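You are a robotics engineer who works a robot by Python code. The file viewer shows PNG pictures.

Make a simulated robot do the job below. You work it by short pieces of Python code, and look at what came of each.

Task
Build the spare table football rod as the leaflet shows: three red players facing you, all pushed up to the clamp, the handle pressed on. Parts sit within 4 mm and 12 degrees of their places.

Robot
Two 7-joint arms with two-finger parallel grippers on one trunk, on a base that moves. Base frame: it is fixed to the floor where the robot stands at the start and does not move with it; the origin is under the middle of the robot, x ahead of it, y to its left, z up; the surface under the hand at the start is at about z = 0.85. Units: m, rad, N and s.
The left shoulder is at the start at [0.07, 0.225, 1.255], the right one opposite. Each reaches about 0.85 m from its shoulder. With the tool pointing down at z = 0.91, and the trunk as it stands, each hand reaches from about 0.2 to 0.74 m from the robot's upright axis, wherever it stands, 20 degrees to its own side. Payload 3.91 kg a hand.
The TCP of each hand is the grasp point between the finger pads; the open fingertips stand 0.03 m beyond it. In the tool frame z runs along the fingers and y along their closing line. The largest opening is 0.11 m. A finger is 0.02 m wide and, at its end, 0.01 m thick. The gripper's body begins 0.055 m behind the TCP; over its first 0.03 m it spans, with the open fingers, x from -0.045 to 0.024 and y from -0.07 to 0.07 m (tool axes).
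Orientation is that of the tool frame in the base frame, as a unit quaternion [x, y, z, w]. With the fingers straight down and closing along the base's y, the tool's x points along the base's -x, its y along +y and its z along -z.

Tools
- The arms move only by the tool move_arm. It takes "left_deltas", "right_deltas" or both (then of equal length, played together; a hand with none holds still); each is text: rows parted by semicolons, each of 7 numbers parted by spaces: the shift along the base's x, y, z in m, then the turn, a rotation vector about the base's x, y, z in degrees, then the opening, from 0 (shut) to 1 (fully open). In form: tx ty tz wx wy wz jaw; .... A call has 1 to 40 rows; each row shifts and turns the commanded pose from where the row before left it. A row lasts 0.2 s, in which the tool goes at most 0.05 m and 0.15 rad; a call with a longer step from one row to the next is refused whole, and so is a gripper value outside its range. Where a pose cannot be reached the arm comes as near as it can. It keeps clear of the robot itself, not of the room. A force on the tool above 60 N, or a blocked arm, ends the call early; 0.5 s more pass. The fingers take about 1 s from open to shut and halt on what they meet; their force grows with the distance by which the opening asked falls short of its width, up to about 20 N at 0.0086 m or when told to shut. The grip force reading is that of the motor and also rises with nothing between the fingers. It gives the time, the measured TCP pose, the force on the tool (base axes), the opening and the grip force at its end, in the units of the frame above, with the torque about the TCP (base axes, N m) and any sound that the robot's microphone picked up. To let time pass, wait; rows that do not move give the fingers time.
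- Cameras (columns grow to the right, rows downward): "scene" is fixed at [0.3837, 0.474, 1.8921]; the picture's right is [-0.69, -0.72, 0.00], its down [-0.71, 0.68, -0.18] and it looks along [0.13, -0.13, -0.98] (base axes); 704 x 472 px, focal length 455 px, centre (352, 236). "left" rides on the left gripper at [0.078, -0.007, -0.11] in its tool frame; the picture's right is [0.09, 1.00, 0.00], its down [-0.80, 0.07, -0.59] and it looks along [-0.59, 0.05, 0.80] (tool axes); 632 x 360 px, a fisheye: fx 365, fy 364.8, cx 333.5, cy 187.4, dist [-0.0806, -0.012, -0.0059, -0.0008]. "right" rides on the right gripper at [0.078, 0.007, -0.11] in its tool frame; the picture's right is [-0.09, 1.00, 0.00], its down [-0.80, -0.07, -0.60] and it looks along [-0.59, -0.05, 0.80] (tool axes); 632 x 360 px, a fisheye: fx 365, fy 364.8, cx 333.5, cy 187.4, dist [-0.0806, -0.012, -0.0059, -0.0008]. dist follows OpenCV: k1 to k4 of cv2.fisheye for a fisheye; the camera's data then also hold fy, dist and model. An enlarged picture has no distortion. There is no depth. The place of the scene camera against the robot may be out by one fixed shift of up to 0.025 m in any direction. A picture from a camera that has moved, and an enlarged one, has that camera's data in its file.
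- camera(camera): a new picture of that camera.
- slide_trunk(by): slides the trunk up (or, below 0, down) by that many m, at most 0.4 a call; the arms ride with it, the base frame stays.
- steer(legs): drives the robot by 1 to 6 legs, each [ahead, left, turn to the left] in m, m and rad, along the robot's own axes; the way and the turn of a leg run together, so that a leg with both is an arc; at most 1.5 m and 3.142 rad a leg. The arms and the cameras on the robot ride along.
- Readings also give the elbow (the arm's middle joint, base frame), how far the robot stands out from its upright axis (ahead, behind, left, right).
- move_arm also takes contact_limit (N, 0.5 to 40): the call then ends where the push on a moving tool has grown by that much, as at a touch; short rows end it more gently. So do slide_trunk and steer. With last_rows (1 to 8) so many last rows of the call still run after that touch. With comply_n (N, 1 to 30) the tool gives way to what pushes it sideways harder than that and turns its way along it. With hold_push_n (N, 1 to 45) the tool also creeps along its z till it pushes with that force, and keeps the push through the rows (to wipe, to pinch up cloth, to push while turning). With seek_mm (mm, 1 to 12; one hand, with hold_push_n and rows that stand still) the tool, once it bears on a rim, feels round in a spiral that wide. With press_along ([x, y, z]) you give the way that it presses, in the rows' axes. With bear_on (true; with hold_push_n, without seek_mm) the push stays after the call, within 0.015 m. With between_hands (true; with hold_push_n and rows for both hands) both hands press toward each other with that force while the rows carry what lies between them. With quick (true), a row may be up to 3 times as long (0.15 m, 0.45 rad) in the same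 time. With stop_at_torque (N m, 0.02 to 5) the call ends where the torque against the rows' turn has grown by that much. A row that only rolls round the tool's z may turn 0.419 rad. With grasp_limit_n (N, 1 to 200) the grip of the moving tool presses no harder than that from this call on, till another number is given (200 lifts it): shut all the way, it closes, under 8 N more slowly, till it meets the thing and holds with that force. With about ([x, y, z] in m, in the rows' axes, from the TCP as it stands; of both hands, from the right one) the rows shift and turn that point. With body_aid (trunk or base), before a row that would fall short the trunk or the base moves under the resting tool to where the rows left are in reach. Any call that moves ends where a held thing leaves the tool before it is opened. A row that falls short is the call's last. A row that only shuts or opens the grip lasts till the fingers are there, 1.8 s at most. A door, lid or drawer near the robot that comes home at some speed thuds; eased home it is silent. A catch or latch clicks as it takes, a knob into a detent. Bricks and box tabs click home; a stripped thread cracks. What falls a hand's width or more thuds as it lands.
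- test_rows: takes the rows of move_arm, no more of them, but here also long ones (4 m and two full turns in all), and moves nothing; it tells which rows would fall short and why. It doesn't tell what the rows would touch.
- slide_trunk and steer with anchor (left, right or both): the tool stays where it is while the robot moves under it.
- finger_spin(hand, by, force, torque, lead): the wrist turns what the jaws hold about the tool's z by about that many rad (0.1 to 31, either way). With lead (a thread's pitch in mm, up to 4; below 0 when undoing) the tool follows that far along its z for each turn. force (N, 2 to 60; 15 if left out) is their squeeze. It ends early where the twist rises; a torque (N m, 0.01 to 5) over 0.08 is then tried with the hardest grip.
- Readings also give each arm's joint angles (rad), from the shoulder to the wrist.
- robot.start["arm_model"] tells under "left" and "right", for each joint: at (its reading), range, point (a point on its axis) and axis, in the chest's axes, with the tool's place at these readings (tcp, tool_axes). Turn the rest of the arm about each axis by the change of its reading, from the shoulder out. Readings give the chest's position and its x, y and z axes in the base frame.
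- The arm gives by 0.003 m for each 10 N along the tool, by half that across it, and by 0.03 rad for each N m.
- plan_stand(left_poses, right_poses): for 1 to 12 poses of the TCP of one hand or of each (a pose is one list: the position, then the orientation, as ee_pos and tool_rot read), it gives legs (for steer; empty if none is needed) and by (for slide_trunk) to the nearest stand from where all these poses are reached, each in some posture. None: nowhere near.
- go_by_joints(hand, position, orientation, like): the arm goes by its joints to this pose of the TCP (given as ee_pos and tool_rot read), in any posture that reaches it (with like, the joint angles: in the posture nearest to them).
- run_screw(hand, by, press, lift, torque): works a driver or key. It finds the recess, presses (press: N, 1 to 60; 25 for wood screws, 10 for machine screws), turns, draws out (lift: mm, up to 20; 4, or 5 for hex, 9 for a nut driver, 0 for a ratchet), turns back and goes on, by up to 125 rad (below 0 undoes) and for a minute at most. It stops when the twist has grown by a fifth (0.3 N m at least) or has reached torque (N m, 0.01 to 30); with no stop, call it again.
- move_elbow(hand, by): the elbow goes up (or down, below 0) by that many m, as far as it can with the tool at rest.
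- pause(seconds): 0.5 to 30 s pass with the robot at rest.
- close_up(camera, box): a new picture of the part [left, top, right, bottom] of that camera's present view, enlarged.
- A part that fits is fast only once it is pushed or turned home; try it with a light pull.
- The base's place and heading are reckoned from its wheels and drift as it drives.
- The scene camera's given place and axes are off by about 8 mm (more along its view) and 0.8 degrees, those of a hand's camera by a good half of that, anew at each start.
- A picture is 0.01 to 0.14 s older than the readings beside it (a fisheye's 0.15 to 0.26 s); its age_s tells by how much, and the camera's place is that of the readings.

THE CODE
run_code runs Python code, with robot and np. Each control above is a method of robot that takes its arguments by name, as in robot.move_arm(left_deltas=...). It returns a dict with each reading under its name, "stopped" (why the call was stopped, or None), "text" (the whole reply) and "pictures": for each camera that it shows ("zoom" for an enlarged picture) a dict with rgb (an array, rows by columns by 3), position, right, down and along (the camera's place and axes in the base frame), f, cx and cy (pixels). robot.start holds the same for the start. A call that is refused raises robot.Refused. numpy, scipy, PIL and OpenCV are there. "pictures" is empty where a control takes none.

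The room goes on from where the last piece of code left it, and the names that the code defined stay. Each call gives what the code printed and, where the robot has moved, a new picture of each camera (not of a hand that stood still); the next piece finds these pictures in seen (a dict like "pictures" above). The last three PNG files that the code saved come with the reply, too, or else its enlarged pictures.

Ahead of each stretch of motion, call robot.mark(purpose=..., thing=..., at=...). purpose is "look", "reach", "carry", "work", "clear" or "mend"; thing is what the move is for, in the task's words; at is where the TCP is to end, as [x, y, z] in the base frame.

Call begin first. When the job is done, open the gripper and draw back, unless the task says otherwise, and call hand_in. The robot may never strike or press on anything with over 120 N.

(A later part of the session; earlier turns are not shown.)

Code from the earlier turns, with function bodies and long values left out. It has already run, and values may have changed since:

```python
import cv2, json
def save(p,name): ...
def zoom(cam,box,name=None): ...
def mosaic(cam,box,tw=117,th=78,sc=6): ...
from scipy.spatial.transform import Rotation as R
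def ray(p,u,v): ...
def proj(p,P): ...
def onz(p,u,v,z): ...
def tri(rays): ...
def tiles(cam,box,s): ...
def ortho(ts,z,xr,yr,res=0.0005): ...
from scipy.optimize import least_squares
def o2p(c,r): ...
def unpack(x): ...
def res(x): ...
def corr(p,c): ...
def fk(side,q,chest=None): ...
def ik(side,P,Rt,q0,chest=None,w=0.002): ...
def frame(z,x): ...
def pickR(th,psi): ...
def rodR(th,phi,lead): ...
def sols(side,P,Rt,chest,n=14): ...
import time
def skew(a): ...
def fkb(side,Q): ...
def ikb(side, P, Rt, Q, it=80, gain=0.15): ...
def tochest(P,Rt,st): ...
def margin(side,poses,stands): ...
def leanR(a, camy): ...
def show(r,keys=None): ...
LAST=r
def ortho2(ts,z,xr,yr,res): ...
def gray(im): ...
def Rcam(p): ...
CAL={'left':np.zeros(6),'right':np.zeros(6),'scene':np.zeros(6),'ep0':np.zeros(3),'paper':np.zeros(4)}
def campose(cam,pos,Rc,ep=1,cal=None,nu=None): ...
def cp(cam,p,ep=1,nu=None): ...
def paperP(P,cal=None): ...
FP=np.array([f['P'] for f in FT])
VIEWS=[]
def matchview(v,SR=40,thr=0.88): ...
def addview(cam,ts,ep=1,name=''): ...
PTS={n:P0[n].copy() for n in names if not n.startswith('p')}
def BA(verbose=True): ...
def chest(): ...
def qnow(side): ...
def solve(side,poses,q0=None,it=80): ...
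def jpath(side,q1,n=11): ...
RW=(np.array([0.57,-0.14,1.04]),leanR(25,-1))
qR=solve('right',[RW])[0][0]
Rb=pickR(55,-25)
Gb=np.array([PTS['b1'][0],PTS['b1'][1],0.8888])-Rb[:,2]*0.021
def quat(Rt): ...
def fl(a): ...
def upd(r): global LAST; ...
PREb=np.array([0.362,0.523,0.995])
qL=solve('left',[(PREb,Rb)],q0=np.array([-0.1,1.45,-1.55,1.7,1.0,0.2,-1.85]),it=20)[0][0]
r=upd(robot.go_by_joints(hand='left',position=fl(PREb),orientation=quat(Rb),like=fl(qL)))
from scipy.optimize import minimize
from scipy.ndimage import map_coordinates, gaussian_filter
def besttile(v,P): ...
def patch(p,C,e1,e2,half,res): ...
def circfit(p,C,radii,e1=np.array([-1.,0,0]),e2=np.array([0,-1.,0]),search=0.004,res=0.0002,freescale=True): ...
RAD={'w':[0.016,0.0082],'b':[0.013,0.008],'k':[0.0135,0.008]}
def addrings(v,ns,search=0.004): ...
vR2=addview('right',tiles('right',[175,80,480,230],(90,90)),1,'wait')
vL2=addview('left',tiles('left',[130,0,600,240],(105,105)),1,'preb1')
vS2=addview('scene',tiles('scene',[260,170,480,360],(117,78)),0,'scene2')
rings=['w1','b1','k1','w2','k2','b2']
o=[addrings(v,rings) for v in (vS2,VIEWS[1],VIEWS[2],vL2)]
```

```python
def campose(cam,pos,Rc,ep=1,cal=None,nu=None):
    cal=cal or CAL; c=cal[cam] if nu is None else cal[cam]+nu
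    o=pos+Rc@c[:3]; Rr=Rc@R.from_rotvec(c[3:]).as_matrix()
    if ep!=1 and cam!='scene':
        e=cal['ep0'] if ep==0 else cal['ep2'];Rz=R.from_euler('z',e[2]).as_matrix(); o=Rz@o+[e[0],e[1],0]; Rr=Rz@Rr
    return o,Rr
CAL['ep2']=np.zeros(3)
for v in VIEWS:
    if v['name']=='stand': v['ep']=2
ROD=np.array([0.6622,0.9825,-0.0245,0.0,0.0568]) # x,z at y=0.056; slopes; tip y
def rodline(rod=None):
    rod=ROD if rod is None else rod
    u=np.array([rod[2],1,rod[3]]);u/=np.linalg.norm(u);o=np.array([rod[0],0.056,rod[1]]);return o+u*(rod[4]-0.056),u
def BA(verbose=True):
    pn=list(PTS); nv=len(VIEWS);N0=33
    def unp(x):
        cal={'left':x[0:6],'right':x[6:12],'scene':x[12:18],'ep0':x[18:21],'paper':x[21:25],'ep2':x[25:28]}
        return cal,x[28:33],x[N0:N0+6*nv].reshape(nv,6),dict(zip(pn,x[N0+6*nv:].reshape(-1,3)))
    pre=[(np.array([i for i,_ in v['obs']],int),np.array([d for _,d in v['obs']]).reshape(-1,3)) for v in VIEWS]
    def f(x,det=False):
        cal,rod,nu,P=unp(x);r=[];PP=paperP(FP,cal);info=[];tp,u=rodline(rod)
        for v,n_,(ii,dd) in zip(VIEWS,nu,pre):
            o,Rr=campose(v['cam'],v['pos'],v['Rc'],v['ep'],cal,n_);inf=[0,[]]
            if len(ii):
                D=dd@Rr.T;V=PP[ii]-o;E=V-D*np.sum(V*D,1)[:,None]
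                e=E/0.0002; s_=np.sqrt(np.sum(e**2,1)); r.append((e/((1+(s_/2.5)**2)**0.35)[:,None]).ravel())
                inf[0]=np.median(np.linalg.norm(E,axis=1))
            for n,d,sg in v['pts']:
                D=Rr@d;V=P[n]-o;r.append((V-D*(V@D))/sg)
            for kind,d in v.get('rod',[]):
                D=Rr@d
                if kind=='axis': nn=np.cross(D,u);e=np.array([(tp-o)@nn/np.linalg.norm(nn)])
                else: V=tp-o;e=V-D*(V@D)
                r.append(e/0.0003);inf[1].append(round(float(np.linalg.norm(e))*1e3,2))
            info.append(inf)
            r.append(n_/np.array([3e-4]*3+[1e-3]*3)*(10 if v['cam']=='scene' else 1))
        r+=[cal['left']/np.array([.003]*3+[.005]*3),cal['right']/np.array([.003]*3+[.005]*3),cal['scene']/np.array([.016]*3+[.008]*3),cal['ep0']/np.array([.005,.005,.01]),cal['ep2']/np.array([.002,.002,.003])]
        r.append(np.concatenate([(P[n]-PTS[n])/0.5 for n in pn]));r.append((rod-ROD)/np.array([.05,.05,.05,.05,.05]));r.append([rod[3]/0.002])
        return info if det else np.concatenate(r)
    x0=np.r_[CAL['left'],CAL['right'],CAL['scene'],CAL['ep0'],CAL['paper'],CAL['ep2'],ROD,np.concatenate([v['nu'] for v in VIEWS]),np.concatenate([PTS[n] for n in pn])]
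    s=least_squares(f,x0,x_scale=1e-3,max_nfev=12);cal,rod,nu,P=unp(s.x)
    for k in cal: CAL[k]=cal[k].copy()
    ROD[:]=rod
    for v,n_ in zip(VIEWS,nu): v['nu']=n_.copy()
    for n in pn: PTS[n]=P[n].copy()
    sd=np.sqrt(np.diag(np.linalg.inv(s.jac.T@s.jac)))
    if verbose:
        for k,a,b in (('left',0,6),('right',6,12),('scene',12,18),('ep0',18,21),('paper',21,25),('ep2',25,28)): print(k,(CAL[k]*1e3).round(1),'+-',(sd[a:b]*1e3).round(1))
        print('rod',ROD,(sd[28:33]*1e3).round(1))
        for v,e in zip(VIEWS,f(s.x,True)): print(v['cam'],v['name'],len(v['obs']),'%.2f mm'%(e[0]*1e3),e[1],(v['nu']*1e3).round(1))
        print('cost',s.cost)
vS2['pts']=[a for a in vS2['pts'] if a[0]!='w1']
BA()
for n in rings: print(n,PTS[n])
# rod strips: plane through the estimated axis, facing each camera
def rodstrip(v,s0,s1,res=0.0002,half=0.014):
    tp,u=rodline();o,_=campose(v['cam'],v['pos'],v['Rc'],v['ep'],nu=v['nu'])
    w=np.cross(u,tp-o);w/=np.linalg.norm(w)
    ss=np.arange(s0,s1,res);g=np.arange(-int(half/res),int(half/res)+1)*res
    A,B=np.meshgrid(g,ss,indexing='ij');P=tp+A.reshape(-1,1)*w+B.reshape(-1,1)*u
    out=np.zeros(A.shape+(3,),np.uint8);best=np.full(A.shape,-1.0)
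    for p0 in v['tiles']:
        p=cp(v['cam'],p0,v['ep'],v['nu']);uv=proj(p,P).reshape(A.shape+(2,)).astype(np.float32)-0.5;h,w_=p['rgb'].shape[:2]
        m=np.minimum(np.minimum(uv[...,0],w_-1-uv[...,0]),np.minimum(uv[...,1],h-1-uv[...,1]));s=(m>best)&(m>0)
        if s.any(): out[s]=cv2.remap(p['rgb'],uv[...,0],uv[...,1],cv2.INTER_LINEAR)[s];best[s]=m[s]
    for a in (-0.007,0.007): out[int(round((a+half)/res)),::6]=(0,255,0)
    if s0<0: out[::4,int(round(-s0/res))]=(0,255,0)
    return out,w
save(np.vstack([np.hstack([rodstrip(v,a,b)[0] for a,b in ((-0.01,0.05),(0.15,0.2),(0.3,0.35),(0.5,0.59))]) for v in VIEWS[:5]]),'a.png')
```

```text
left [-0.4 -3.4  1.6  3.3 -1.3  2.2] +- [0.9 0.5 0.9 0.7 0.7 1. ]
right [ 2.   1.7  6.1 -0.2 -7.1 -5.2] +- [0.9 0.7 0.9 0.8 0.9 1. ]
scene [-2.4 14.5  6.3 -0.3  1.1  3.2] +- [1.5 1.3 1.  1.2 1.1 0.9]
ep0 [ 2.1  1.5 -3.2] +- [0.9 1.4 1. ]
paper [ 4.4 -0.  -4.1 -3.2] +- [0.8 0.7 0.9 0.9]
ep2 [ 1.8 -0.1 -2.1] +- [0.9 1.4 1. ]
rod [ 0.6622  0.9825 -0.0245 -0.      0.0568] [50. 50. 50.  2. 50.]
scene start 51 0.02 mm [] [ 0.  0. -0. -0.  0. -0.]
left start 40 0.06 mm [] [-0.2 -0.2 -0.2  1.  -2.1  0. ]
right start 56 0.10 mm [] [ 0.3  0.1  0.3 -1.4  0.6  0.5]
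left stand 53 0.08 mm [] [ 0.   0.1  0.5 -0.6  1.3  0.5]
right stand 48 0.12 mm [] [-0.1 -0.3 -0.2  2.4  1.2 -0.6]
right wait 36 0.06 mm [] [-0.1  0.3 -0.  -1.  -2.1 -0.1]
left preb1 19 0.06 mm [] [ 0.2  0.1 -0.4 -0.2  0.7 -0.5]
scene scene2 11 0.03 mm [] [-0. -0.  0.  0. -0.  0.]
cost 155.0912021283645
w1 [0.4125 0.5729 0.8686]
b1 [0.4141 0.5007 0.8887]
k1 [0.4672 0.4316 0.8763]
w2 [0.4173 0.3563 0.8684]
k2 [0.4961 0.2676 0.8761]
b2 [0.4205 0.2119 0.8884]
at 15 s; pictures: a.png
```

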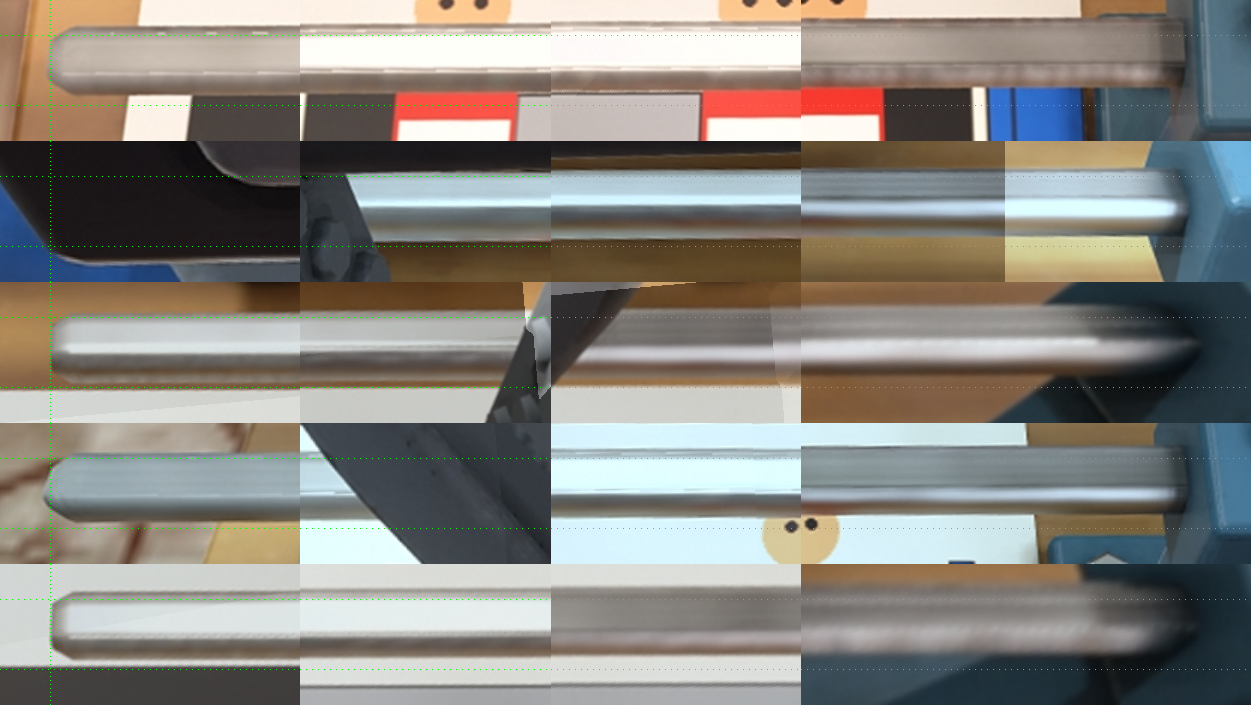

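```python
def tool(side,r=None):
    r=r or LAST
    return np.array(r[side+'_ee_pos']),R.from_quat(r[side+'_tool_rot']).as_matrix()
NOM={'left':(np.array([0.078,-0.007,-0.11]),None),'right':(np.array([0.078,0.007,-0.11]),None)}
for s_,v in (('left',vL2),('right',vR2)):
    P,Rt=tool(s_);print(s_,Rt.T@(v['pos']-P),'\n',(Rt.T@v['Rc']).T)
def draw(p,polys,col=(0,255,0)):
    im=p['rgb'].copy()
    for pl in polys:
        uv=proj(p,np.array(pl))-0.5
        cv2.polylines(im,[np.round(uv*16).astype(np.int32)],False,col,1,cv2.LINE_AA,4)
    return im
def fingerpolys(side):
    P,Rt=tool(side);g=LAST[side+'_finger_gap']/2;out=[]
    for s in (-1,1):
        out.append([P+Rt@np.array(a) for a in [(0.01,s*g,-0.01),(0.01,s*g,0.03),(-0.01,s*g,0.03),(-0.01,s*g,-0.01)]])
        out.append([P+Rt@np.array(a) for a in [(0.01,s*g,0.03),(0.01,s*(g+0.01),0.03),(0.01,s*(g+0.01),0.0)]])
    return out
FZ={}
row=[]
for s_ in ('left','right'):
    ims=[]
    for box in ([150,105,240,195],[425,95,515,185] if s_=='right' else [430,125,520,215]):
        p=zoom(s_,box);FZ[(s_,len(ims))]=p;ims.append(draw(cp(s_,p),fingerpolys(s_)))
    row.append(np.hstack(ims))
save(np.vstack(row),'a.png')
```

```text
left [ 0.0753 -0.0082 -0.1093] 
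 [[ 0.0869  0.9962  0.0012]
 [-0.8016  0.0707 -0.5936]
 [-0.5915  0.0506  0.8047]]
right [ 0.08    0.0083 -0.1082] 
 [[-0.0871  0.9962 -0.0013]
 [-0.8003 -0.0707 -0.5954]
 [-0.5933 -0.0508  0.8034]]
at 15 s; pictures: a.png
```

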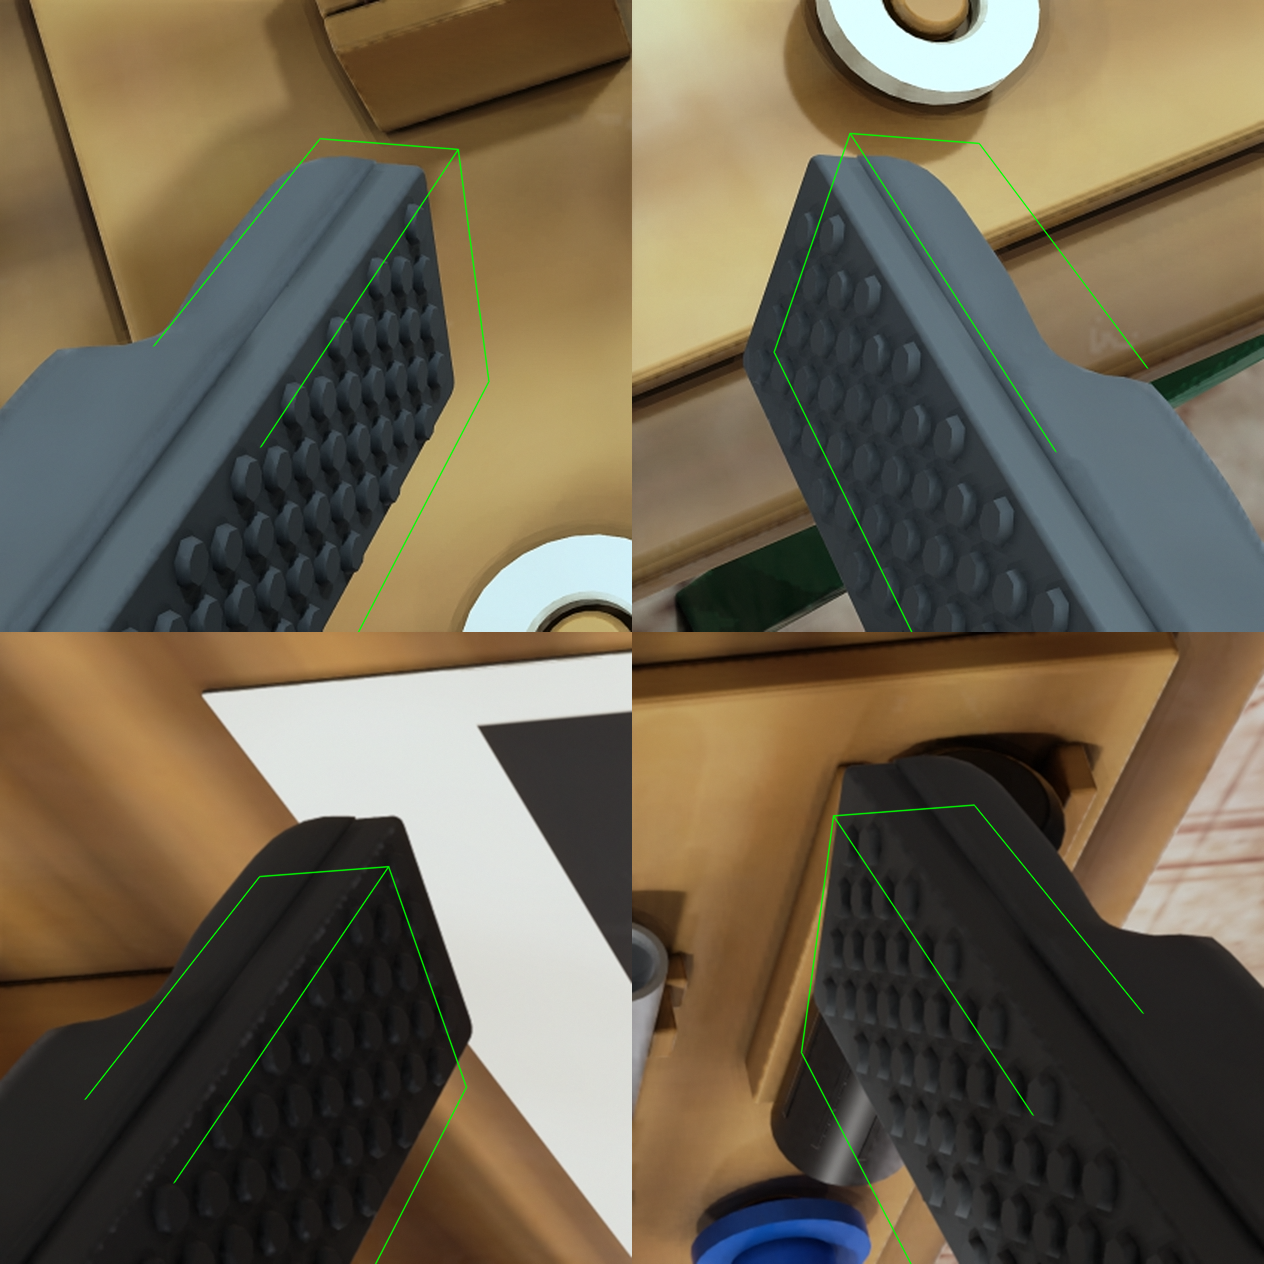

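```python
stand_r={'left_ee_pos':[0.4736,0.4909,1.3878],'left_tool_rot':[0.043,0.999,-0.002,-0.003],'right_ee_pos':[0.5325,0.1168,1.4182],'right_tool_rot':[0.045,0.999,-0.003,-0.003]}
for v in VIEWS:
    if v['cam']=='scene': continue
    rr={'start':robot.start,'stand':stand_r}.get(v['name'],LAST)
    P,Rt=tool(v['cam'],rr);v['tP'],v['tR']=P,Rt
    nom=NOM[v['cam']][0]
    print(v['cam'],v['name'],'tool',(Rt.T@(v['pos']-P)-nom)*1e3,'base',(v['pos']-P-Rt@nom)*1e3,'rot',R.from_matrix(Rt.T@v['Rc']).as_rotvec()*1e3)
for k in ('left','right'):
    p=seen[k];P,Rt=tool(k);print(k,p['position'],Rt.T@(p['position']-P))
    print(FZ[(k,0)]['position'], LAST[k+'_ee_pos'],LAST[k+'_tool_rot'])
print(robot.camera(camera='left')['text'])
```

```text
left start tool [0.9265 1.8414 1.9679] base [-0.9341  1.8356 -1.9697] rot [-514.6902 -469.6583 1429.9459]
right start tool [ 1.711 -1.682 -1.311] base [-1.7144 -1.676   1.3144] rot [-481.2918 -522.1096 1594.8147]
left stand tool [ 1.5718 -1.0742  1.3949] base [-1.6668 -0.9403 -1.3811] rot [-511.5363 -469.4937 1430.7161]
right stand tool [ 0.14   -3.2363  0.8197] base [-0.4355 -3.2152 -0.7986] rot [-484.4145 -522.2147 1596.3713]
right wait tool [1.9525 1.2629 1.752 ] base [-1.2556 -1.022  -2.4199] rot [-483.8945 -525.9923 1596.2299]
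left preb1 tool [-2.7489 -1.243   0.7023] base [-0.3951  1.5446 -2.6557] rot [-512.1482 -471.1303 1429.1889]
left [0.3241 0.5484 1.1197] [ 0.0753 -0.0082 -0.1093]
[0.3241 0.5484 1.1197] [0.3624, 0.5213, 0.9953] [0.867, -0.19, 0.45, 0.1]
right [ 0.5613 -0.2586  1.1044] [ 0.08    0.0083 -0.1082]
[ 0.5613 -0.2586  1.1044] [0.5694, -0.1401, 1.0406] [0.691, -0.689, -0.154, -0.155]
taken
at 15 s; pictures: none, as the robot has not moved
```

```python
row=[]
for s_,boxes in (('left',([175,113,235,173],[432,133,492,193])),('right',([172,115,232,175],[433,97,493,157]))):
    ims=[]
    for i,box in enumerate(boxes):
        p=zoom(s_,box);FZ[(s_,i)]=p;im=p['rgb']
        if s_=='right': im=(255*(im/255.)**0.55).astype(np.uint8)
        ims.append(im)
    row.append(np.hstack(ims))
save(np.vstack(row),'a.png')
```

```text
at 15 s; pictures: a.png
```

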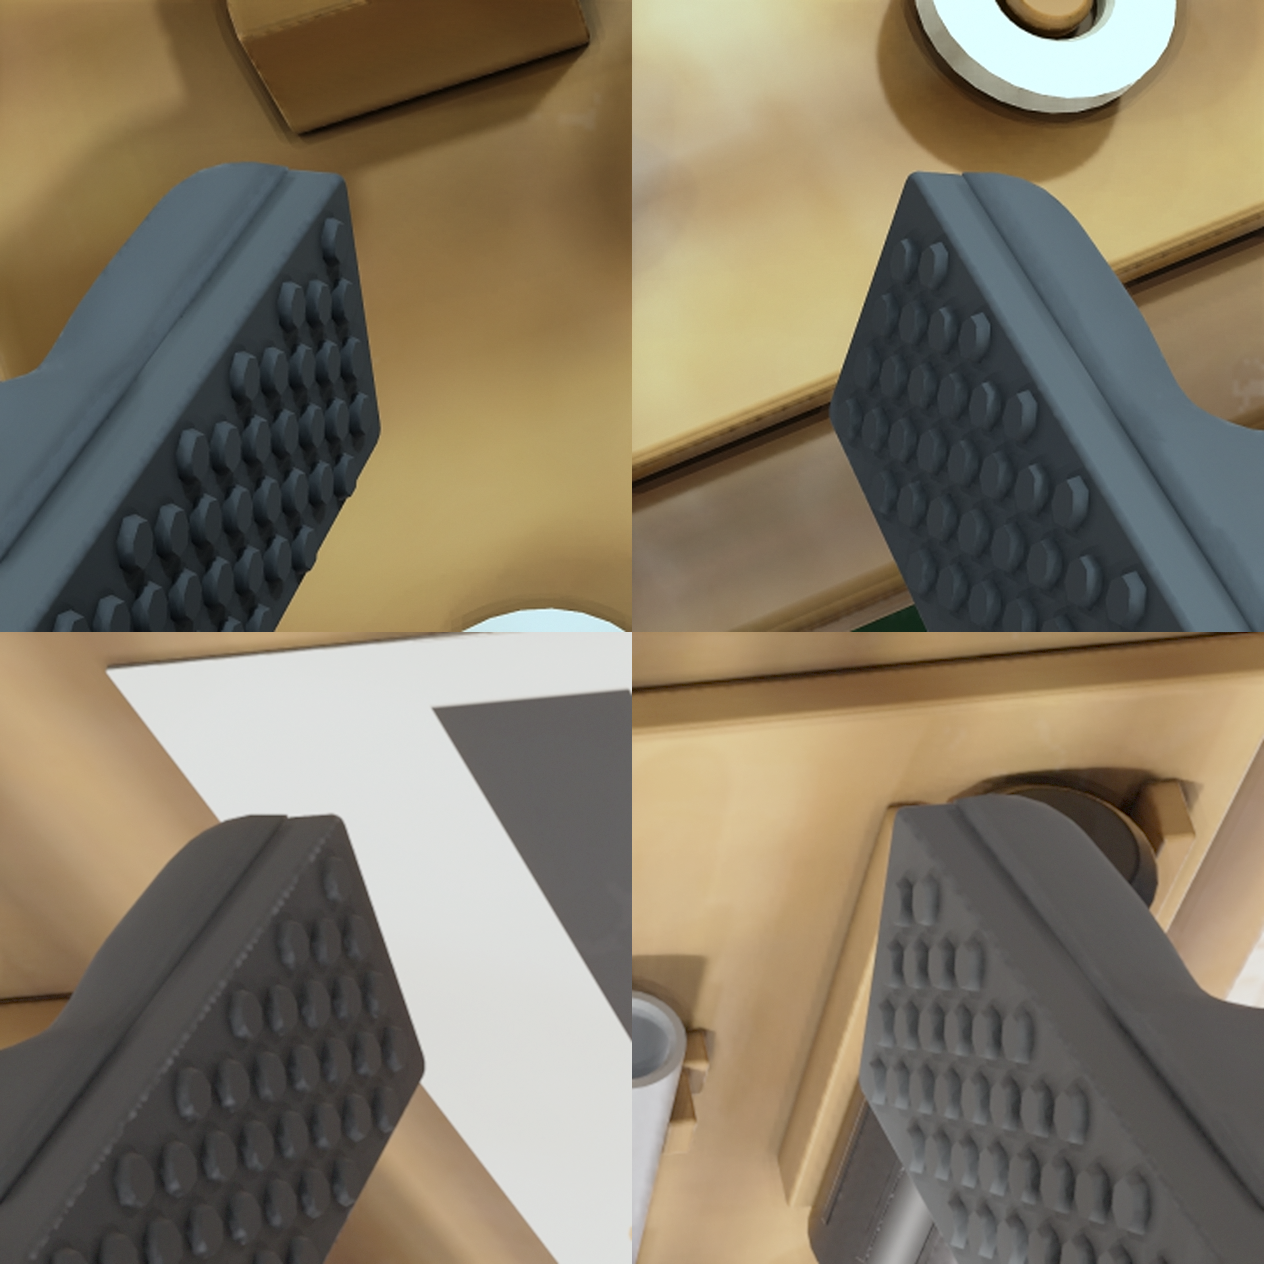

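```python
FC={'left':[(0,345,174,1,-1),(0,382,433,-1,-1),(1,279,171,1,1),(1,196,414,-1,1)],'right':[(0,342,182,1,-1),(0,427,440,-1,-1),(1,265,175,1,1),(1,226,452,-1,1)]}
MR={s_:R.from_matrix([v['tR'].T@v['Rc'] for v in VIEWS if v['cam']==s_]).mean().as_matrix() for s_ in ('left','right')}
FOBS={s_:[] for s_ in FC}
for s_ in FC:
    for i,u,v_,sx,sy in FC[s_]:
        p=FZ[(s_,i)];d=np.array([(u-p['cx'])/p['f'],(v_-p['cy'])/p['f'],1]);FOBS[s_].append((d/np.linalg.norm(d),sx,sy,0.1099))
def fres(s_,c,w,pad):
    o=NOM[s_][0]+MR[s_]@c[:3];Rr=MR[s_]@R.from_rotvec(c[3:]).as_matrix();r=[]
    for d,sx,sy,g in FOBS[s_]:
        D=Rr@d;V=np.array([sx*w,sy*(g/2+pad),0.03])-o;r.append(V-D*(V@D))
    return np.concatenate(r)
def ff(x):
    return np.r_[fres('left',x[:6],x[12],x[13])/2e-4,fres('right',x[6:12],x[12],x[13])/2e-4,x[:3]/.003,x[6:9]/.003,(x[3:6]-CAL['left'][3:])/.002,(x[9:12]-CAL['right'][3:])/.002,(x[12]-0.01)/.002,x[13]/.0005]
s=least_squares(ff,np.r_[np.zeros(12),0.01,0],x_scale=1e-3);print((s.x*1e3).round(1),s.cost)
print('BA was',CAL['left']*1e3,CAL['right']*1e3)
```

```text
[ 0.6 -2.4  2.1  3.4 -1.  -0.4  2.   3.6  5.  -0.4 -6.8 -5.5  9.7  0.5] 5.769996582238779
BA was [-0.3892 -3.3685  1.5602  3.2769 -1.3157  2.1944] [ 1.9821  1.7481  6.1107 -0.1982 -7.0801 -5.1751]
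at 15 s; pictures: none, as the robot has not moved
```

```python
MOUNT={'left':s.x[:6].copy(),'right':s.x[6:12].copy()}
SIGNU=np.array([1e-3]*3+[2e-3]*3)
def BA(verbose=True):
    pn=list(PTS); nv=len(VIEWS);N0=33
    def unp(x):
        cal={'left':x[0:6],'right':x[6:12],'scene':x[12:18],'ep0':x[18:21],'paper':x[21:25],'ep2':x[25:28]}
        return cal,x[28:33],x[N0:N0+6*nv].reshape(nv,6),dict(zip(pn,x[N0+6*nv:].reshape(-1,3)))
    pre=[(np.array([i for i,_ in v['obs']],int),np.array([d for _,d in v['obs']]).reshape(-1,3)) for v in VIEWS]
    def f(x,det=False):
        cal,rod,nu,P=unp(x);r=[];PP=paperP(FP,cal);info=[];tp,u=rodline(rod)
        for v,n_,(ii,dd) in zip(VIEWS,nu,pre):
            o,Rr=campose(v['cam'],v['pos'],v['Rc'],v['ep'],cal,n_);inf=[0,[]]
            if len(ii):
                D=dd@Rr.T;V=PP[ii]-o;E=V-D*np.sum(V*D,1)[:,None]
                e=E/0.0002; s_=np.sqrt(np.sum(e**2,1)); r.append((e/((1+(s_/2.5)**2)**0.35)[:,None]).ravel())
                inf[0]=np.median(np.linalg.norm(E,axis=1))
            for n,d,sg in v['pts']:
                D=Rr@d;V=P[n]-o;r.append((V-D*(V@D))/sg)
            for kind,d in v.get('rod',[]):
                D=Rr@d
                if kind=='axis': nn=np.cross(D,u);e=np.array([(tp-o)@nn/np.linalg.norm(nn)])
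                else: V=tp-o;e=V-D*(V@D)
                r.append(e/0.0003);inf[1].append(round(float(np.linalg.norm(e))*1e3,2))
            info.append(inf)
            r.append(n_/SIGNU*(100 if v['cam']=='scene' else 1))
        for k in ('left','right'): r+=[cal[k][3:]/.005,fres(k,cal[k],0.0097,0.0005)/4e-4]
        r+=[cal['scene']/np.array([.016]*3+[.008]*3),cal['ep0']/np.array([.005,.005,.01]),cal['ep2']/np.array([.002,.002,.003])]
        r.append(np.concatenate([(P[n]-PTS[n])/0.5 for n in pn]));r.append((rod-ROD)/np.array([.05,.05,.05,.05,.05]));r.append([rod[3]/0.002])
        return info if det else np.concatenate(r)
    x0=np.r_[CAL['left'],CAL['right'],CAL['scene'],CAL['ep0'],CAL['paper'],CAL['ep2'],ROD,np.concatenate([v['nu'] for v in VIEWS]),np.concatenate([PTS[n] for n in pn])]
    s=least_squares(f,x0,x_scale=1e-3,max_nfev=10);cal,rod,nu,P=unp(s.x)
    for k in cal: CAL[k]=cal[k].copy()
    ROD[:]=rod
    for v,n_ in zip(VIEWS,nu): v['nu']=n_.copy()
    for n in pn: PTS[n]=P[n].copy()
    sd=np.sqrt(np.diag(np.linalg.inv(s.jac.T@s.jac)))
    if verbose:
        for k,a,b in (('left',0,6),('right',6,12),('scene',12,18),('ep0',18,21),('paper',21,25),('ep2',25,28)): print(k,(CAL[k]*1e3).round(1),'+-',(sd[a:b]*1e3).round(1))
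        print('rod',ROD,(sd[28:33]*1e3).round(1))
        for v,e in zip(VIEWS,f(s.x,True)): print(v['cam'],v['name'],len(v['obs']),'%.2f mm'%(e[0]*1e3),e[1],(v['nu']*1e3).round(1))
        print('cost',s.cost)
for v in VIEWS:
    if v['cam']!='scene': v['pos0'],v['Rc0']=v['pos'],v['Rc']
for v in VIEWS:
    if v['cam']!='scene': v['pos'],v['Rc']=v['tP']+v['tR']@NOM[v['cam']][0],v['tR']@MR[v['cam']]
print('TCP based');BA()
for v in VIEWS:
    if v['cam']!='scene': v['pos'],v['Rc']=v['pos0'],v['Rc0']
print('picture based');BA()
for n in rings: print(n,PTS[n])
```

```text
TCP based
left [ 0.5 -2.9  2.6  2.3 -1.5  2.3] +- [0.3 0.3 0.5 1.3 1.3 1.4]
right [ 1.8  3.3  5.6 -0.6 -6.2 -3.3] +- [0.3 0.3 0.5 1.3 1.4 1.4]
scene [-0.  16.2  5.8  1.8 -2.7  2.8] +- [1.4 1.5 0.6 1.2 1.1 1.4]
ep0 [ 2.1 -0.7 -0. ] +- [1.1 1.2 1.8]
paper [ 5.8  0.9 -3.1 -2.4] +- [0.7 0.8 0.6 1.4]
ep2 [-0.2 -2.1 -0.8] +- [1.1 1.1 1.5]
rod [ 0.6622  0.9825 -0.0245  0.      0.0568] [50. 50. 50.  2. 50.]
scene start 51 0.05 mm [] [ 0.  0. -0. -0.  0.  0.]
left start 40 0.09 mm [] [ 1.6  0.2  0.5  0.5 -0.5  2.6]
right start 56 0.12 mm [] [ 0.3 -0.2 -0.8  0.8 -1.1 -0.8]
left stand 53 1.26 mm [] [0.2 0.  0.5 1.4 0.8 1.5]
right stand 48 0.12 mm [] [-0.1 -1.   1.1 -0.2  1.1 -1. ]
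right wait 36 0.11 mm [] [-0.9 -1.7  0.3 -1.3 -2.9  0.5]
left preb1 19 0.10 mm [] [-2.3  0.1 -0.5  0.3 -2.  -2.8]
scene scene2 11 0.05 mm [] [-0. -0.  0.  0. -0. -0.]
cost 417.7801218248381
picture based
left [ 0.4 -2.3  0.9  2.8  0.2 -2.3] +- [0.3 0.3 0.5 1.3 1.3 1.5]
right [ 1.7  3.6  4.6 -0.8 -4.  -7.9] +- [0.3 0.3 0.5 1.3 1.4 1.4]
scene [-2.3 11.6  3.4 -3.3  4.  -0.9] +- [1.4 1.5 0.6 1.2 1.2 1.4]
ep0 [-2.1  0.8 -5.4] +- [1.1 1.2 1.8]
paper [ 1.7 -1.5 -1.7  0.7] +- [0.8 0.8 0.6 1.4]
ep2 [-0.7 -1.3 -2. ] +- [1.1 1.1 1.5]
rod [ 0.6622  0.9825 -0.0245 -0.      0.0568] [50. 50. 50.  2. 50.]
scene start 51 0.06 mm [] [ 0.  0. -0. -0.  0. -0.]
left start 40 0.15 mm [] [-1.4 -0.3 -1.   0.9 -1.9 -0.7]
right start 56 0.10 mm [] [-0.2  0.5  1.1 -2.6  0.9 -1.6]
left stand 53 0.92 mm [] [-0.7 -0.5 -0.2 -1.4  0.3  1.1]
right stand 48 0.11 mm [] [-0.5 -0.3 -0.3  2.8  0.  -1. ]
right wait 36 0.08 mm [] [ 0.2 -0.1 -1.4  0.3 -1.   1.5]
left preb1 19 0.23 mm [] [ 1.7  0.4 -1.5 -0.2  2.1  0.1]
scene scene2 11 0.10 mm [] [-0. -0.  0.  0. -0.  0.]
cost 381.5544897679213
w1 [0.4091 0.5708 0.8701]
b1 [0.411  0.4986 0.8902]
k1 [0.4644 0.4297 0.8779]
w2 [0.4146 0.354  0.8701]
k2 [0.4938 0.2656 0.878 ]
b2 [0.4184 0.2096 0.8905]
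at 15 s; pictures: none, as the robot has not moved
```

```python
_ls=least_squares
def gn(f,x0,x_scale=None,max_nfev=10):
    class S: pass
    x=x0.copy();r0=f(x)
    for it in range(14):
        J=np.stack([(f(x+np.eye(len(x))[i]*1e-6)-r0)/1e-6 for i in range(len(x))],1)
        dx=-np.linalg.solve(J.T@J+1e-3*np.eye(len(x)),J.T@r0)
        best=(r0@r0,0,r0)
        for a in (1.0,0.6,0.3,0.1):
            r1=f(x+a*dx)
            if r1@r1<best[0]: best=(r1@r1,a,r1)
        gain=r0@r0-best[0];x=x+best[1]*dx;r0=best[2]
        if gain<0.05: break
    s=S();s.x=x;s.jac=J;s.cost=0.5*r0@r0;return s
def runBA(verbose=True):
    global least_squares
    least_squares=gn
    try: BA(verbose)
    finally: least_squares=_ls
t=time.time()
for v in VIEWS:
    if v['cam']!='scene': v['pos'],v['Rc']=v['tP']+v['tR']@NOM[v['cam']][0],v['tR']@MR[v['cam']]
print('TCP based');runBA()
for n in rings: print(n,PTS[n])
for v in VIEWS:
    if v['cam']!='scene': v['pos'],v['Rc']=v['pos0'],v['Rc0']
print('picture based');runBA()
for n in rings: print(n,PTS[n])
print(time.time()-t)
```

```text
TCP based
left [ 0.5 -2.3  1.8  3.7 -0.6 -0.5] +- [0.3 0.3 0.5 1.2 1.2 1.4]
right [ 1.6  3.4  5.  -1.1 -4.4 -6.5] +- [0.3 0.3 0.5 1.3 1.4 1.4]
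scene [-1.7 13.8  3.9 -0.7  0.3 -0.3] +- [1.4 1.4 0.6 1.1 1.1 1.4]
ep0 [ 0.3  0.3 -2. ] +- [1.1 1.2 1.7]
paper [ 4.4  0.6 -1.7  0.4] +- [0.7 0.8 0.6 1.4]
ep2 [ 0.1 -2.4 -1.4] +- [1.1 1.1 1.5]
rod [ 0.6622  0.9825 -0.0245 -0.      0.0568] [50. 50. 50.  2. 50.]
scene start 51 0.01 mm [] [ 0.  0. -0. -0.  0. -0.]
left start 40 0.05 mm [] [ 0.6 -0.2 -0.  -0.7  0.2  1.4]
right start 56 0.10 mm [] [-0.6  0.9 -0.8  0.4 -0.6 -1.4]
left stand 53 0.06 mm [] [ 0.2  0.6 -0.1  1.8  1.5  1.4]
right stand 48 0.11 mm [] [-0.8 -0.6  0.5  1.3  1.7 -0.3]
right wait 36 0.06 mm [] [-0.5 -1.4  0.1 -1.3 -3.1  0.2]
left preb1 19 0.05 mm [] [-1.2  0.4 -0.9 -1.  -2.1 -2.3]
scene scene2 11 0.03 mm [] [-0. -0.  0.  0. -0.  0.]
cost 140.39234394261786
w1 [0.4117 0.5727 0.8706]
b1 [0.4135 0.5004 0.8909]
k1 [0.4669 0.4315 0.8785]
w2 [0.4172 0.356  0.8707]
k2 [0.4963 0.2676 0.8784]
b2 [0.4209 0.2117 0.8908]
picture based
left [ 0.5 -2.3  1.6  3.6 -0.7  0.2] +- [0.3 0.3 0.5 1.2 1.2 1.4]
right [ 1.9  3.4  5.6 -0.7 -5.5 -6.1] +- [0.3 0.3 0.5 1.3 1.4 1.4]
scene [-1.5 15.   5.2 -0.5  0.6  0.8] +- [1.4 1.4 0.6 1.1 1.1 1.4]
ep0 [ 0.6  0.7 -2.6] +- [1.1 1.2 1.7]
paper [ 3.6  0.7 -3.1 -0.7] +- [0.7 0.8 0.6 1.4]
ep2 [ 0.5 -0.6 -1.3] +- [1.1 1.1 1.5]
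rod [ 0.6622  0.9825 -0.0245 -0.      0.0568] [50. 50. 50.  2. 50.]
scene start 51 0.01 mm [] [ 0.  0. -0. -0.  0. -0.]
left start 40 0.06 mm [] [-0.9 -0.3 -0.5  0.4 -1.6  0.5]
right start 56 0.11 mm [] [ 1.  -0.1  0.9 -1.2  0.2 -0. ]
left stand 53 0.07 mm [] [-0.4  1.   0.5  0.6  1.3  1.2]
right stand 48 0.11 mm [] [ 0.1 -1.3  0.1  1.9  1.2 -0.7]
right wait 36 0.06 mm [] [-0.4 -0.1  0.3 -0.1 -1.8 -0.4]
left preb1 19 0.06 mm [] [ 0.  -0.2 -1.7 -0.6 -0.8 -0.9]
scene scene2 11 0.04 mm [] [-0. -0.  0.  0. -0.  0.]
cost 138.1376696055488
w1 [0.4111 0.573  0.8694]
b1 [0.4129 0.5007 0.8896]
k1 [0.4662 0.4318 0.8772]
w2 [0.4164 0.3563 0.8693]
k2 [0.4954 0.2678 0.877 ]
b2 [0.42   0.212  0.8894]
7.65555739402771
at 15 s; pictures: none, as the robot has not moved
```

```python
def avgpose(v):
    v['pos']=(v['pos0']+v['tP']+v['tR']@NOM[v['cam']][0])/2
    v['Rc']=R.from_matrix([v['Rc0'],v['tR']@MR[v['cam']]]).mean().as_matrix()
for v in VIEWS:
    if v['cam']!='scene': avgpose(v)
SIGNU[:]=[8e-4]*3+[1.5e-3]*3
runBA()
ROD[:]=[0.6650,0.9800,-0.0250,0,0.0568]
SEG=((-0.01,0.04),(0.16,0.19),(0.3,0.33),(0.5,0.53))
img=np.vstack([np.hstack([rodstrip(v,a,b,res=0.0001,half=0.012)[0] for a,b in SEG]) for v in VIEWS[:5]])
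save(img,'a.png')
```

```text
left [ 0.5 -2.3  1.6  3.6 -0.8  0.1] +- [0.3 0.3 0.5 1.  1.  1.2]
right [ 1.8  3.4  5.3 -0.9 -5.2 -6.3] +- [0.3 0.3 0.5 1.  1.1 1.1]
scene [-1.6 14.3  4.5 -0.6  0.5  0.5] +- [1.3 1.3 0.6 1.1 1.1 1.1]
ep0 [ 0.4  0.4 -2.4] +- [0.9 1.  1.4]
paper [ 4.   0.5 -2.4 -0.4] +- [0.6 0.7 0.5 1.1]
ep2 [ 0.2 -1.6 -1.3] +- [0.9 1.  1.2]
rod [ 0.6622  0.9825 -0.0245 -0.      0.0568] [50. 50. 50.  2. 50.]
scene start 51 0.01 mm [] [ 0.  0. -0. -0.  0. -0.]
left start 40 0.06 mm [] [-0.1 -0.2 -0.2 -0.1 -0.6  0.8]
right start 56 0.10 mm [] [ 0.2  0.4 -0.  -0.4  0.1 -0.6]
left stand 53 0.07 mm [] [-0.1  0.6  0.3  0.8  1.3  1.2]
right stand 48 0.12 mm [] [-0.3 -0.9  0.2  1.6  1.4 -0.3]
right wait 36 0.05 mm [] [-0.4 -0.7  0.1 -0.6 -2.2  0.1]
left preb1 19 0.06 mm [] [-0.5  0.1 -1.2 -0.6 -1.2 -1.6]
scene scene2 11 0.04 mm [] [-0. -0.  0.  0. -0.  0.]
cost 139.55312915758984
at 15 s; pictures: a.png
```

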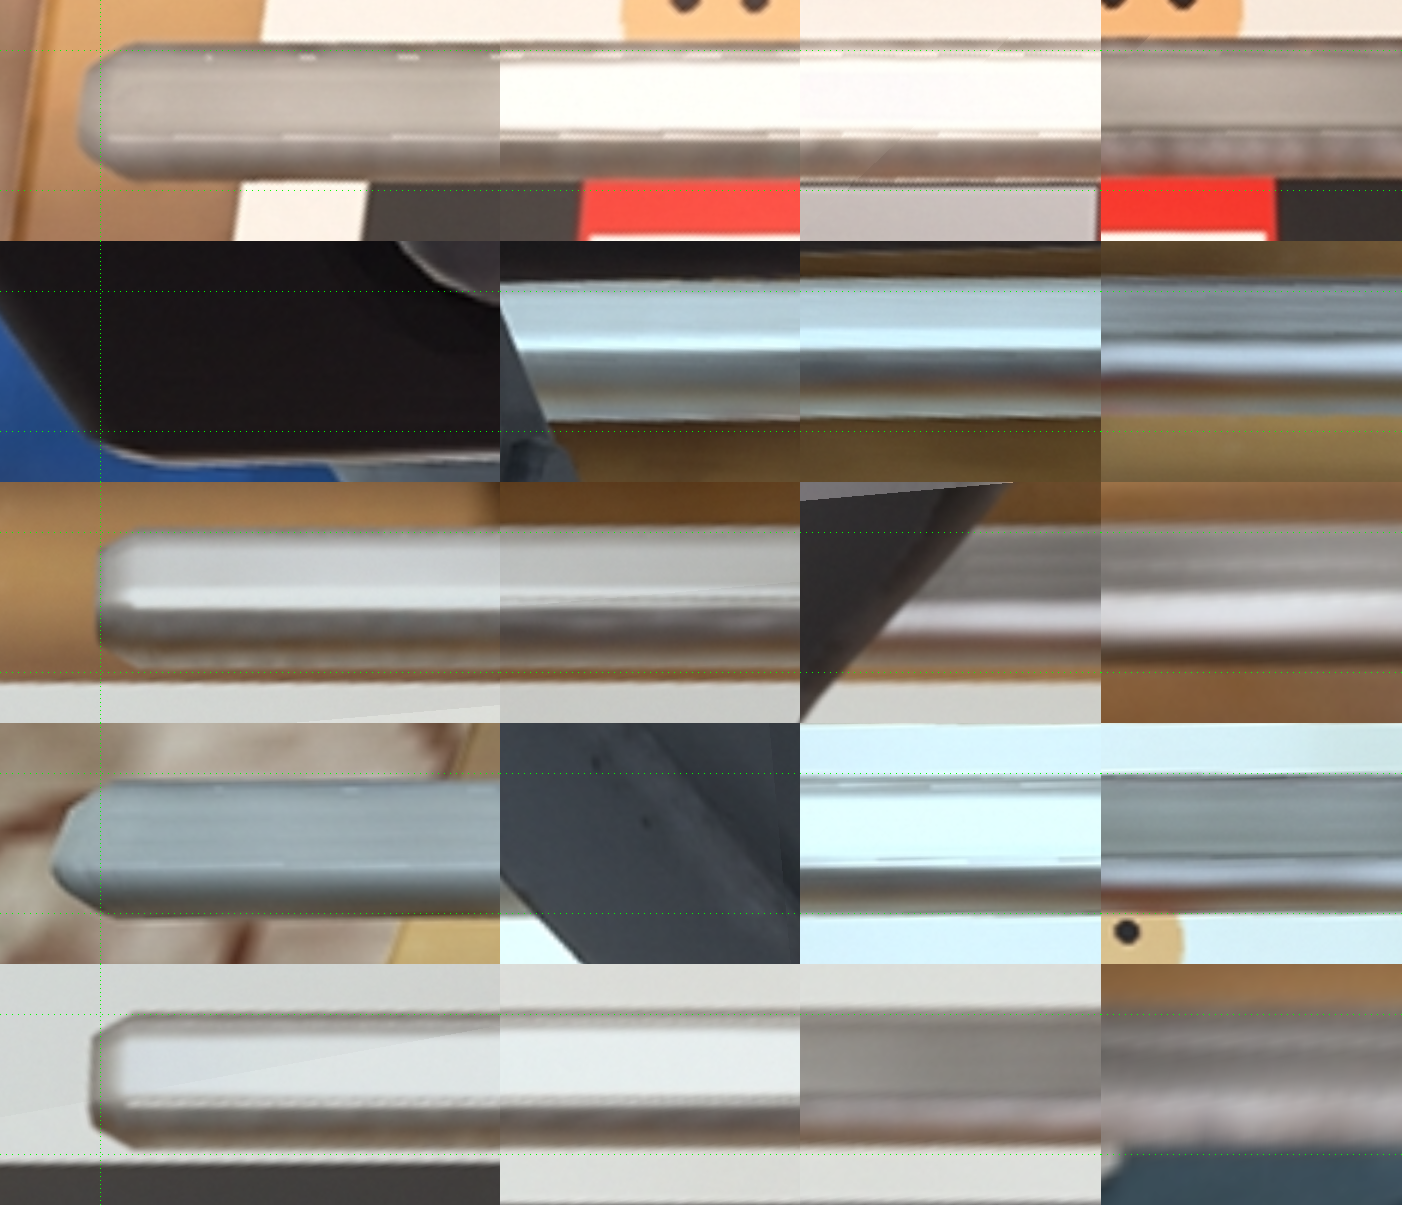

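```python
def addrod(v,lst,tip=None):
    tp,u=rodline();o,Rr=campose(v['cam'],v['pos'],v['Rc'],v['ep'],nu=v['nu']);w=np.cross(u,tp-o);w/=np.linalg.norm(w)
    v['rod']=[]
    for s_,off in lst:
        d=Rr.T@(tp+u*s_+w*off*1e-4-o);v['rod'].append(('axis',d/np.linalg.norm(d)))
    if tip is not None:
        d=Rr.T@(tp+u*tip[0]*1e-4+w*tip[1]*1e-4-o);v['rod'].append(('tip',d/np.linalg.norm(d)))
addrod(VIEWS[0],[(0.02,-9),(0.175,-10),(0.315,-11.5),(0.515,-13)])
addrod(VIEWS[1],[(0.175,-9.5),(0.315,-12.5),(0.515,-15)])
addrod(VIEWS[2],[(0.02,-4.5),(0.175,-5.5),(0.515,-9.5)],(-4,-4.5))
addrod(VIEWS[3],[(0.02,5.5),(0.315,1),(0.515,0.5)])
addrod(VIEWS[4],[(0.02,-4),(0.175,-6.5),(0.315,-7)],(-8,-4))
runBA()
for n in rings: print(n,PTS[n])
# motion helpers
CMD={'left':(PREb.copy(),Rb.copy()),'right':(RW[0].copy(),RW[1].copy())};JAW={'left':1.0,'right':1.0}
from scipy.interpolate import PchipInterpolator
from scipy.spatial.transform import RotationSpline
def path(side,wps,v=0.04,w=0.125,jaw=None,ease=True):
    """wps: list of (P,R[,jaw]); smooth curve through them -> list of (P,R,jaw) rows"""
    P0,R0=CMD[side];Ps=[P0]+[np.array(a[0],float) for a in wps];Rs=[R0]+[a[1] for a in wps]
    Js=[JAW[side]]
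    for a in wps: Js.append(a[2] if len(a)>2 else Js[-1])
    T=[0]
    for i in range(1,len(Ps)):
        T.append(T[-1]+max(np.linalg.norm(Ps[i]-Ps[i-1])/v,R.from_matrix(Rs[i]@Rs[i-1].T).magnitude()/w,1e-3))
    T=np.array(T);fP=PchipInterpolator(T,np.array(Ps));fJ=lambda t:np.interp(t,T,Js)
    rv=[R.from_matrix(Rs[i+1]@Rs[i].T).as_rotvec() for i in range(len(Rs)-1)]
    def fR(t):
        i=min(np.searchsorted(T,t,side='right')-1,len(rv)-1);return R.from_rotvec(rv[i]*(t-T[i])/(T[i+1]-T[i])).as_matrix()@Rs[i]
    tt=np.linspace(0,T[-1],400);pp=fP(tt);rr=R.from_matrix([fR(t) for t in tt])
    ds=np.maximum(np.linalg.norm(np.diff(pp,axis=0),axis=1)/v,(rr[1:]*rr[:-1].inv()).magnitude()/w);S=np.r_[0,np.cumsum(ds+1e-9)]
    n=max(1,int(np.ceil(S[-1]+(1.0 if ease and S[-1]>1 else 0))))
    wt=np.ones(n)
    if ease and n>2: wt[0]=wt[-1]=0.5
    ss=np.cumsum(wt)/wt.sum()*S[-1];ts=np.interp(ss,S,tt)
    return [(fP(t),fR(t),float(fJ(t))) for t in ts]
def rowtext(side,rows):
    P,Rt=CMD[side];out=[]
    for p,r_,j in rows:
        out.append(' '.join('%.5f'%a for a in p-P)+' '+' '.join('%.4f'%a for a in R.from_matrix(r_@Rt.T).as_rotvec(degrees=True))+' %.4f'%j);P,Rt=p,r_
    return '; '.join(out)
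def test(side,rows):
    print(len(rows),'rows:',robot.test_rows(**{side+'_deltas':rowtext(side,rows)})['text'])
def run(left=None,right=None,quiet=False,**kw):
    rs={k:list(v) for k,v in (('left',left),('right',right)) if v is not None};n=max(len(v) for v in rs.values())
    for k in rs: rs[k]+= [rs[k][-1]]*(n-len(rs[k]))
    r=upd(robot.move_arm(**{k+'_deltas':rowtext(k,v) for k,v in rs.items()},**kw))
    for k,v in rs.items():
        P,Rt=tool(k);JAW[k]=v[-1][2]
        if r['stopped'] is None and not any(a in kw for a in ('comply_n','hold_push_n')): CMD[k]=(v[-1][0].copy(),v[-1][1].copy())
        else: CMD[k]=(P,Rt)
        print(k,'read-target mm',((P-v[-1][0])*1e3).round(1),'deg',R.from_matrix(Rt@v[-1][1].T).as_rotvec(degrees=True).round(2))
    if not quiet: show(r,list(rs))
    ex={k:v for k,v in r.items() if not any(k.startswith(a) for a in ('left_','right_','chest','trunk','stands','robot x','clock','text','pictures','stopped'))}
    if ex: print(ex)
    return r
def stay(side,jaw,n=1): return [(CMD[side][0],CMD[side][1],jaw)]*n
Gb=PTS['b1']+[0,0,-0.0025]-Rb[:,2]*0.021
rows=path('left',[(Gb-Rb[:,2]*0.022+[0,0,0.012],Rb,0.5)],v=0.025)
test('left',rows)
robot.mark(purpose='reach',thing='first blue bearing',at=fl(Gb))
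r=run(left=rows)
```

```text
left [ 0.5 -2.2  1.6  4.4 -0.8 -0.1] +- [0.3 0.2 0.5 1.  1.  1.2]
right [ 1.7  3.3  5.3 -1.  -5.1 -6.6] +- [0.3 0.3 0.5 1.  1.1 1.1]
scene [ 0.5 16.7  5.   1.6 -1.5  0.7] +- [1.2 1.2 0.5 1.  1.  1.1]
ep0 [ 0.1  0.5 -2.4] +- [0.9 1.  1.4]
paper [ 3.9  0.5 -2.4 -0.2] +- [0.6 0.7 0.5 1.1]
ep2 [ 0.6 -1.5 -1.6] +- [0.9 1.  1.2]
rod [ 0.6651  0.9806 -0.0248  0.0013  0.0563] [0.7 0.7 1.4 1.4 0.7]
scene start 51 0.04 mm [0.25, 0.23, 0.27, 0.26] [ 0.  0. -0. -0.  0. -0.]
left start 40 0.06 mm [0.15, 0.27, 0.28] [-0.1 -0.6 -0.1 -1.3 -0.7  0.8]
right start 56 0.10 mm [0.04, 0.11, 0.08, 0.17] [ 0.2  0.5  0.  -0.4 -0.2 -0.5]
left stand 53 0.07 mm [0.7, 0.5, 0.63] [-0.1  1.3  0.2  2.2  1.6  1. ]
right stand 48 0.11 mm [0.05, 0.18, 0.12, 0.19] [-0.3 -1.3 -0.   1.6  1.6 -0.5]
right wait 36 0.05 mm [] [-0.4 -0.7  0.1 -0.6 -2.2  0.2]
left preb1 19 0.06 mm [] [-0.4  0.2 -1.1 -1.  -1.4 -1.5]
scene scene2 11 0.05 mm [] [-0. -0.  0.  0. -0.  0.]
cost 154.24836845105253
w1 [0.4113 0.5727 0.8701]
b1 [0.4131 0.5005 0.8903]
k1 [0.4664 0.4316 0.8779]
w2 [0.4166 0.3561 0.87  ]
k2 [0.4957 0.2677 0.8777]
b2 [0.4203 0.2119 0.89  ]
4 rows: every row is in reach
left read-target mm [-0.4 -1.  -1.5] deg [-0.18  0.18  0.16]
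t=15.8 stopped=None
left [0.3807 0.5143 0.9229] [ 0.867 -0.19   0.45   0.101] F [0.5, 0.0, -0.5] T [0.01, 0.02, 0.01] gap 0.0554 0.1 q [-0.138, 1.532, -1.501, 1.614, 0.986, 0.241, -1.845]
{"left joints allow a turn about the tool's z of": [1.047, -4.712]}
at 16 s; pictures: scene, left
```

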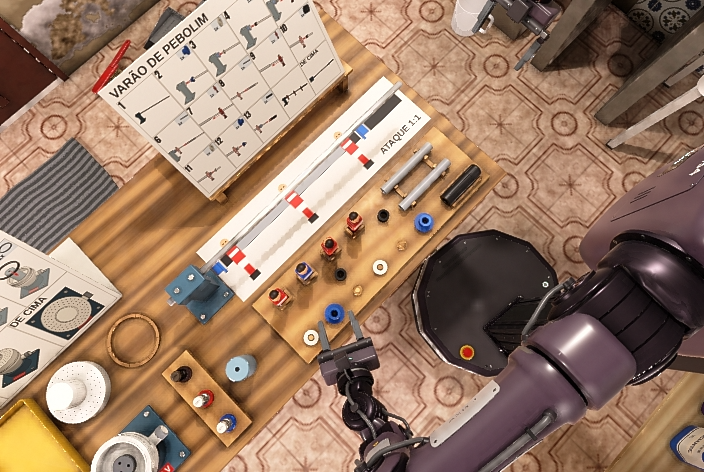

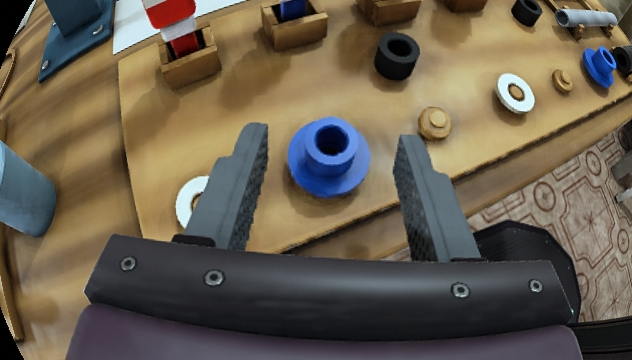

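```python
def nomcam(side):
    p=robot.camera(camera=side)['pictures'][side]
    v=dict(cam=side,ep=1,nu=np.zeros(6),pos0=np.array(p['position'],float),Rc0=Rcam(p),pts=[],obs=[],tiles=[],full=p,name='t%.0f'%LAST['clock'])
    v['tP'],v['tR']=tool(side);avgpose(v);return v
def zoomat(v,P,size=80):
    side=v['cam'];uv=proj(cp(side,v['full']),P)[0]
    if not(0<uv[0]<632 and 0<uv[1]<360): return None
    x0=int(np.clip(uv[0]-size/2,0,632-size));y0=int(np.clip(uv[1]-size/2,0,360-size))
    p=zoom(side,[x0,y0,x0+size,y0+size]);p['position']=v['pos'];p['right'],p['down'],p['along']=v['Rc'].T
    v['tiles'].append(p);return p
def vtiles(v,box,size=105):
    for p in tiles(v['cam'],box,(size,size)):
        p['position']=v['pos'];p['right'],p['down'],p['along']=v['Rc'].T;v['tiles'].append(p)
def pnp(v):
    PP=paperP(FP);tp,u=rodline()
    def f(nu):
        o,Rr=campose(v['cam'],v['pos'],v['Rc'],1,nu=nu);r=[nu/np.array([1.2e-3]*3+[2e-3]*3)]
        for i,d in v['obs']:
            D=Rr@d;V=PP[i]-o;e=(V-D*(V@D))/3e-4;r.append(e/(1+e@e/6)**0.35)
        for n,d,sg in v['pts']:
            D=Rr@d;V=PTS[n]-o;r.append((V-D*(V@D))/(1.5*sg))
        return np.concatenate(r)
    s=_ls(f,v['nu'],method='lm');v['nu']=s.x;return s.cost
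def truetool(v):
    side=v['cam'];o,Rr=campose(side,v['pos'],v['Rc'],1,nu=v['nu']);c=CAL[side]
    Rm=MR[side]@R.from_rotvec(c[3:]).as_matrix();Rt=Rr@Rm.T
    return o-Rt@(NOM[side][0]+MR[side]@c[:3]),Rt
def report(v):
    P,Rt=truetool(v);s_=v['cam']
    print('true-cmd mm',((P-CMD[s_][0])*1e3).round(1),'deg',R.from_matrix(Rt@CMD[s_][1].T).as_rotvec(degrees=True).round(2),'true-read',((P-v['tP'])*1e3).round(1),'n',len(v['obs']),len(v['pts']))
    return P,Rt
def locrings(side,ns):
    v=nomcam(side)
    for n in ns:
        dist=np.linalg.norm(PTS[n]-v['pos']);zoomat(v,PTS[n],int(np.clip(365*0.055/dist,60,140)))
    ov=addrings(v,ns);print('cost',pnp(v));report(v);save(ov,'a.png');return v
v=locrings('left',['b1','k1','w2','k2','b2']);VIEWS.append(v)
```

```text
left t16 b1 [-0.7 -1.2  0. ] 1.007
left t16 k1 [-0.8 -1.3  0. ] 1.008
left t16 w2 [-0.9 -1.2  0. ] 1.001
left t16 k2 [-0.6 -1.8  0. ] 1.011
left t16 b2 [-0.9 -1.6  0. ] 1.017
cost 0.789266252499847
true-cmd mm [-0.2  0.1 -2.1] deg [-0.15  0.23  0.18] true-read [ 0.2  1.1 -0.6] n 0 5
at 16 s; pictures: a.png
```

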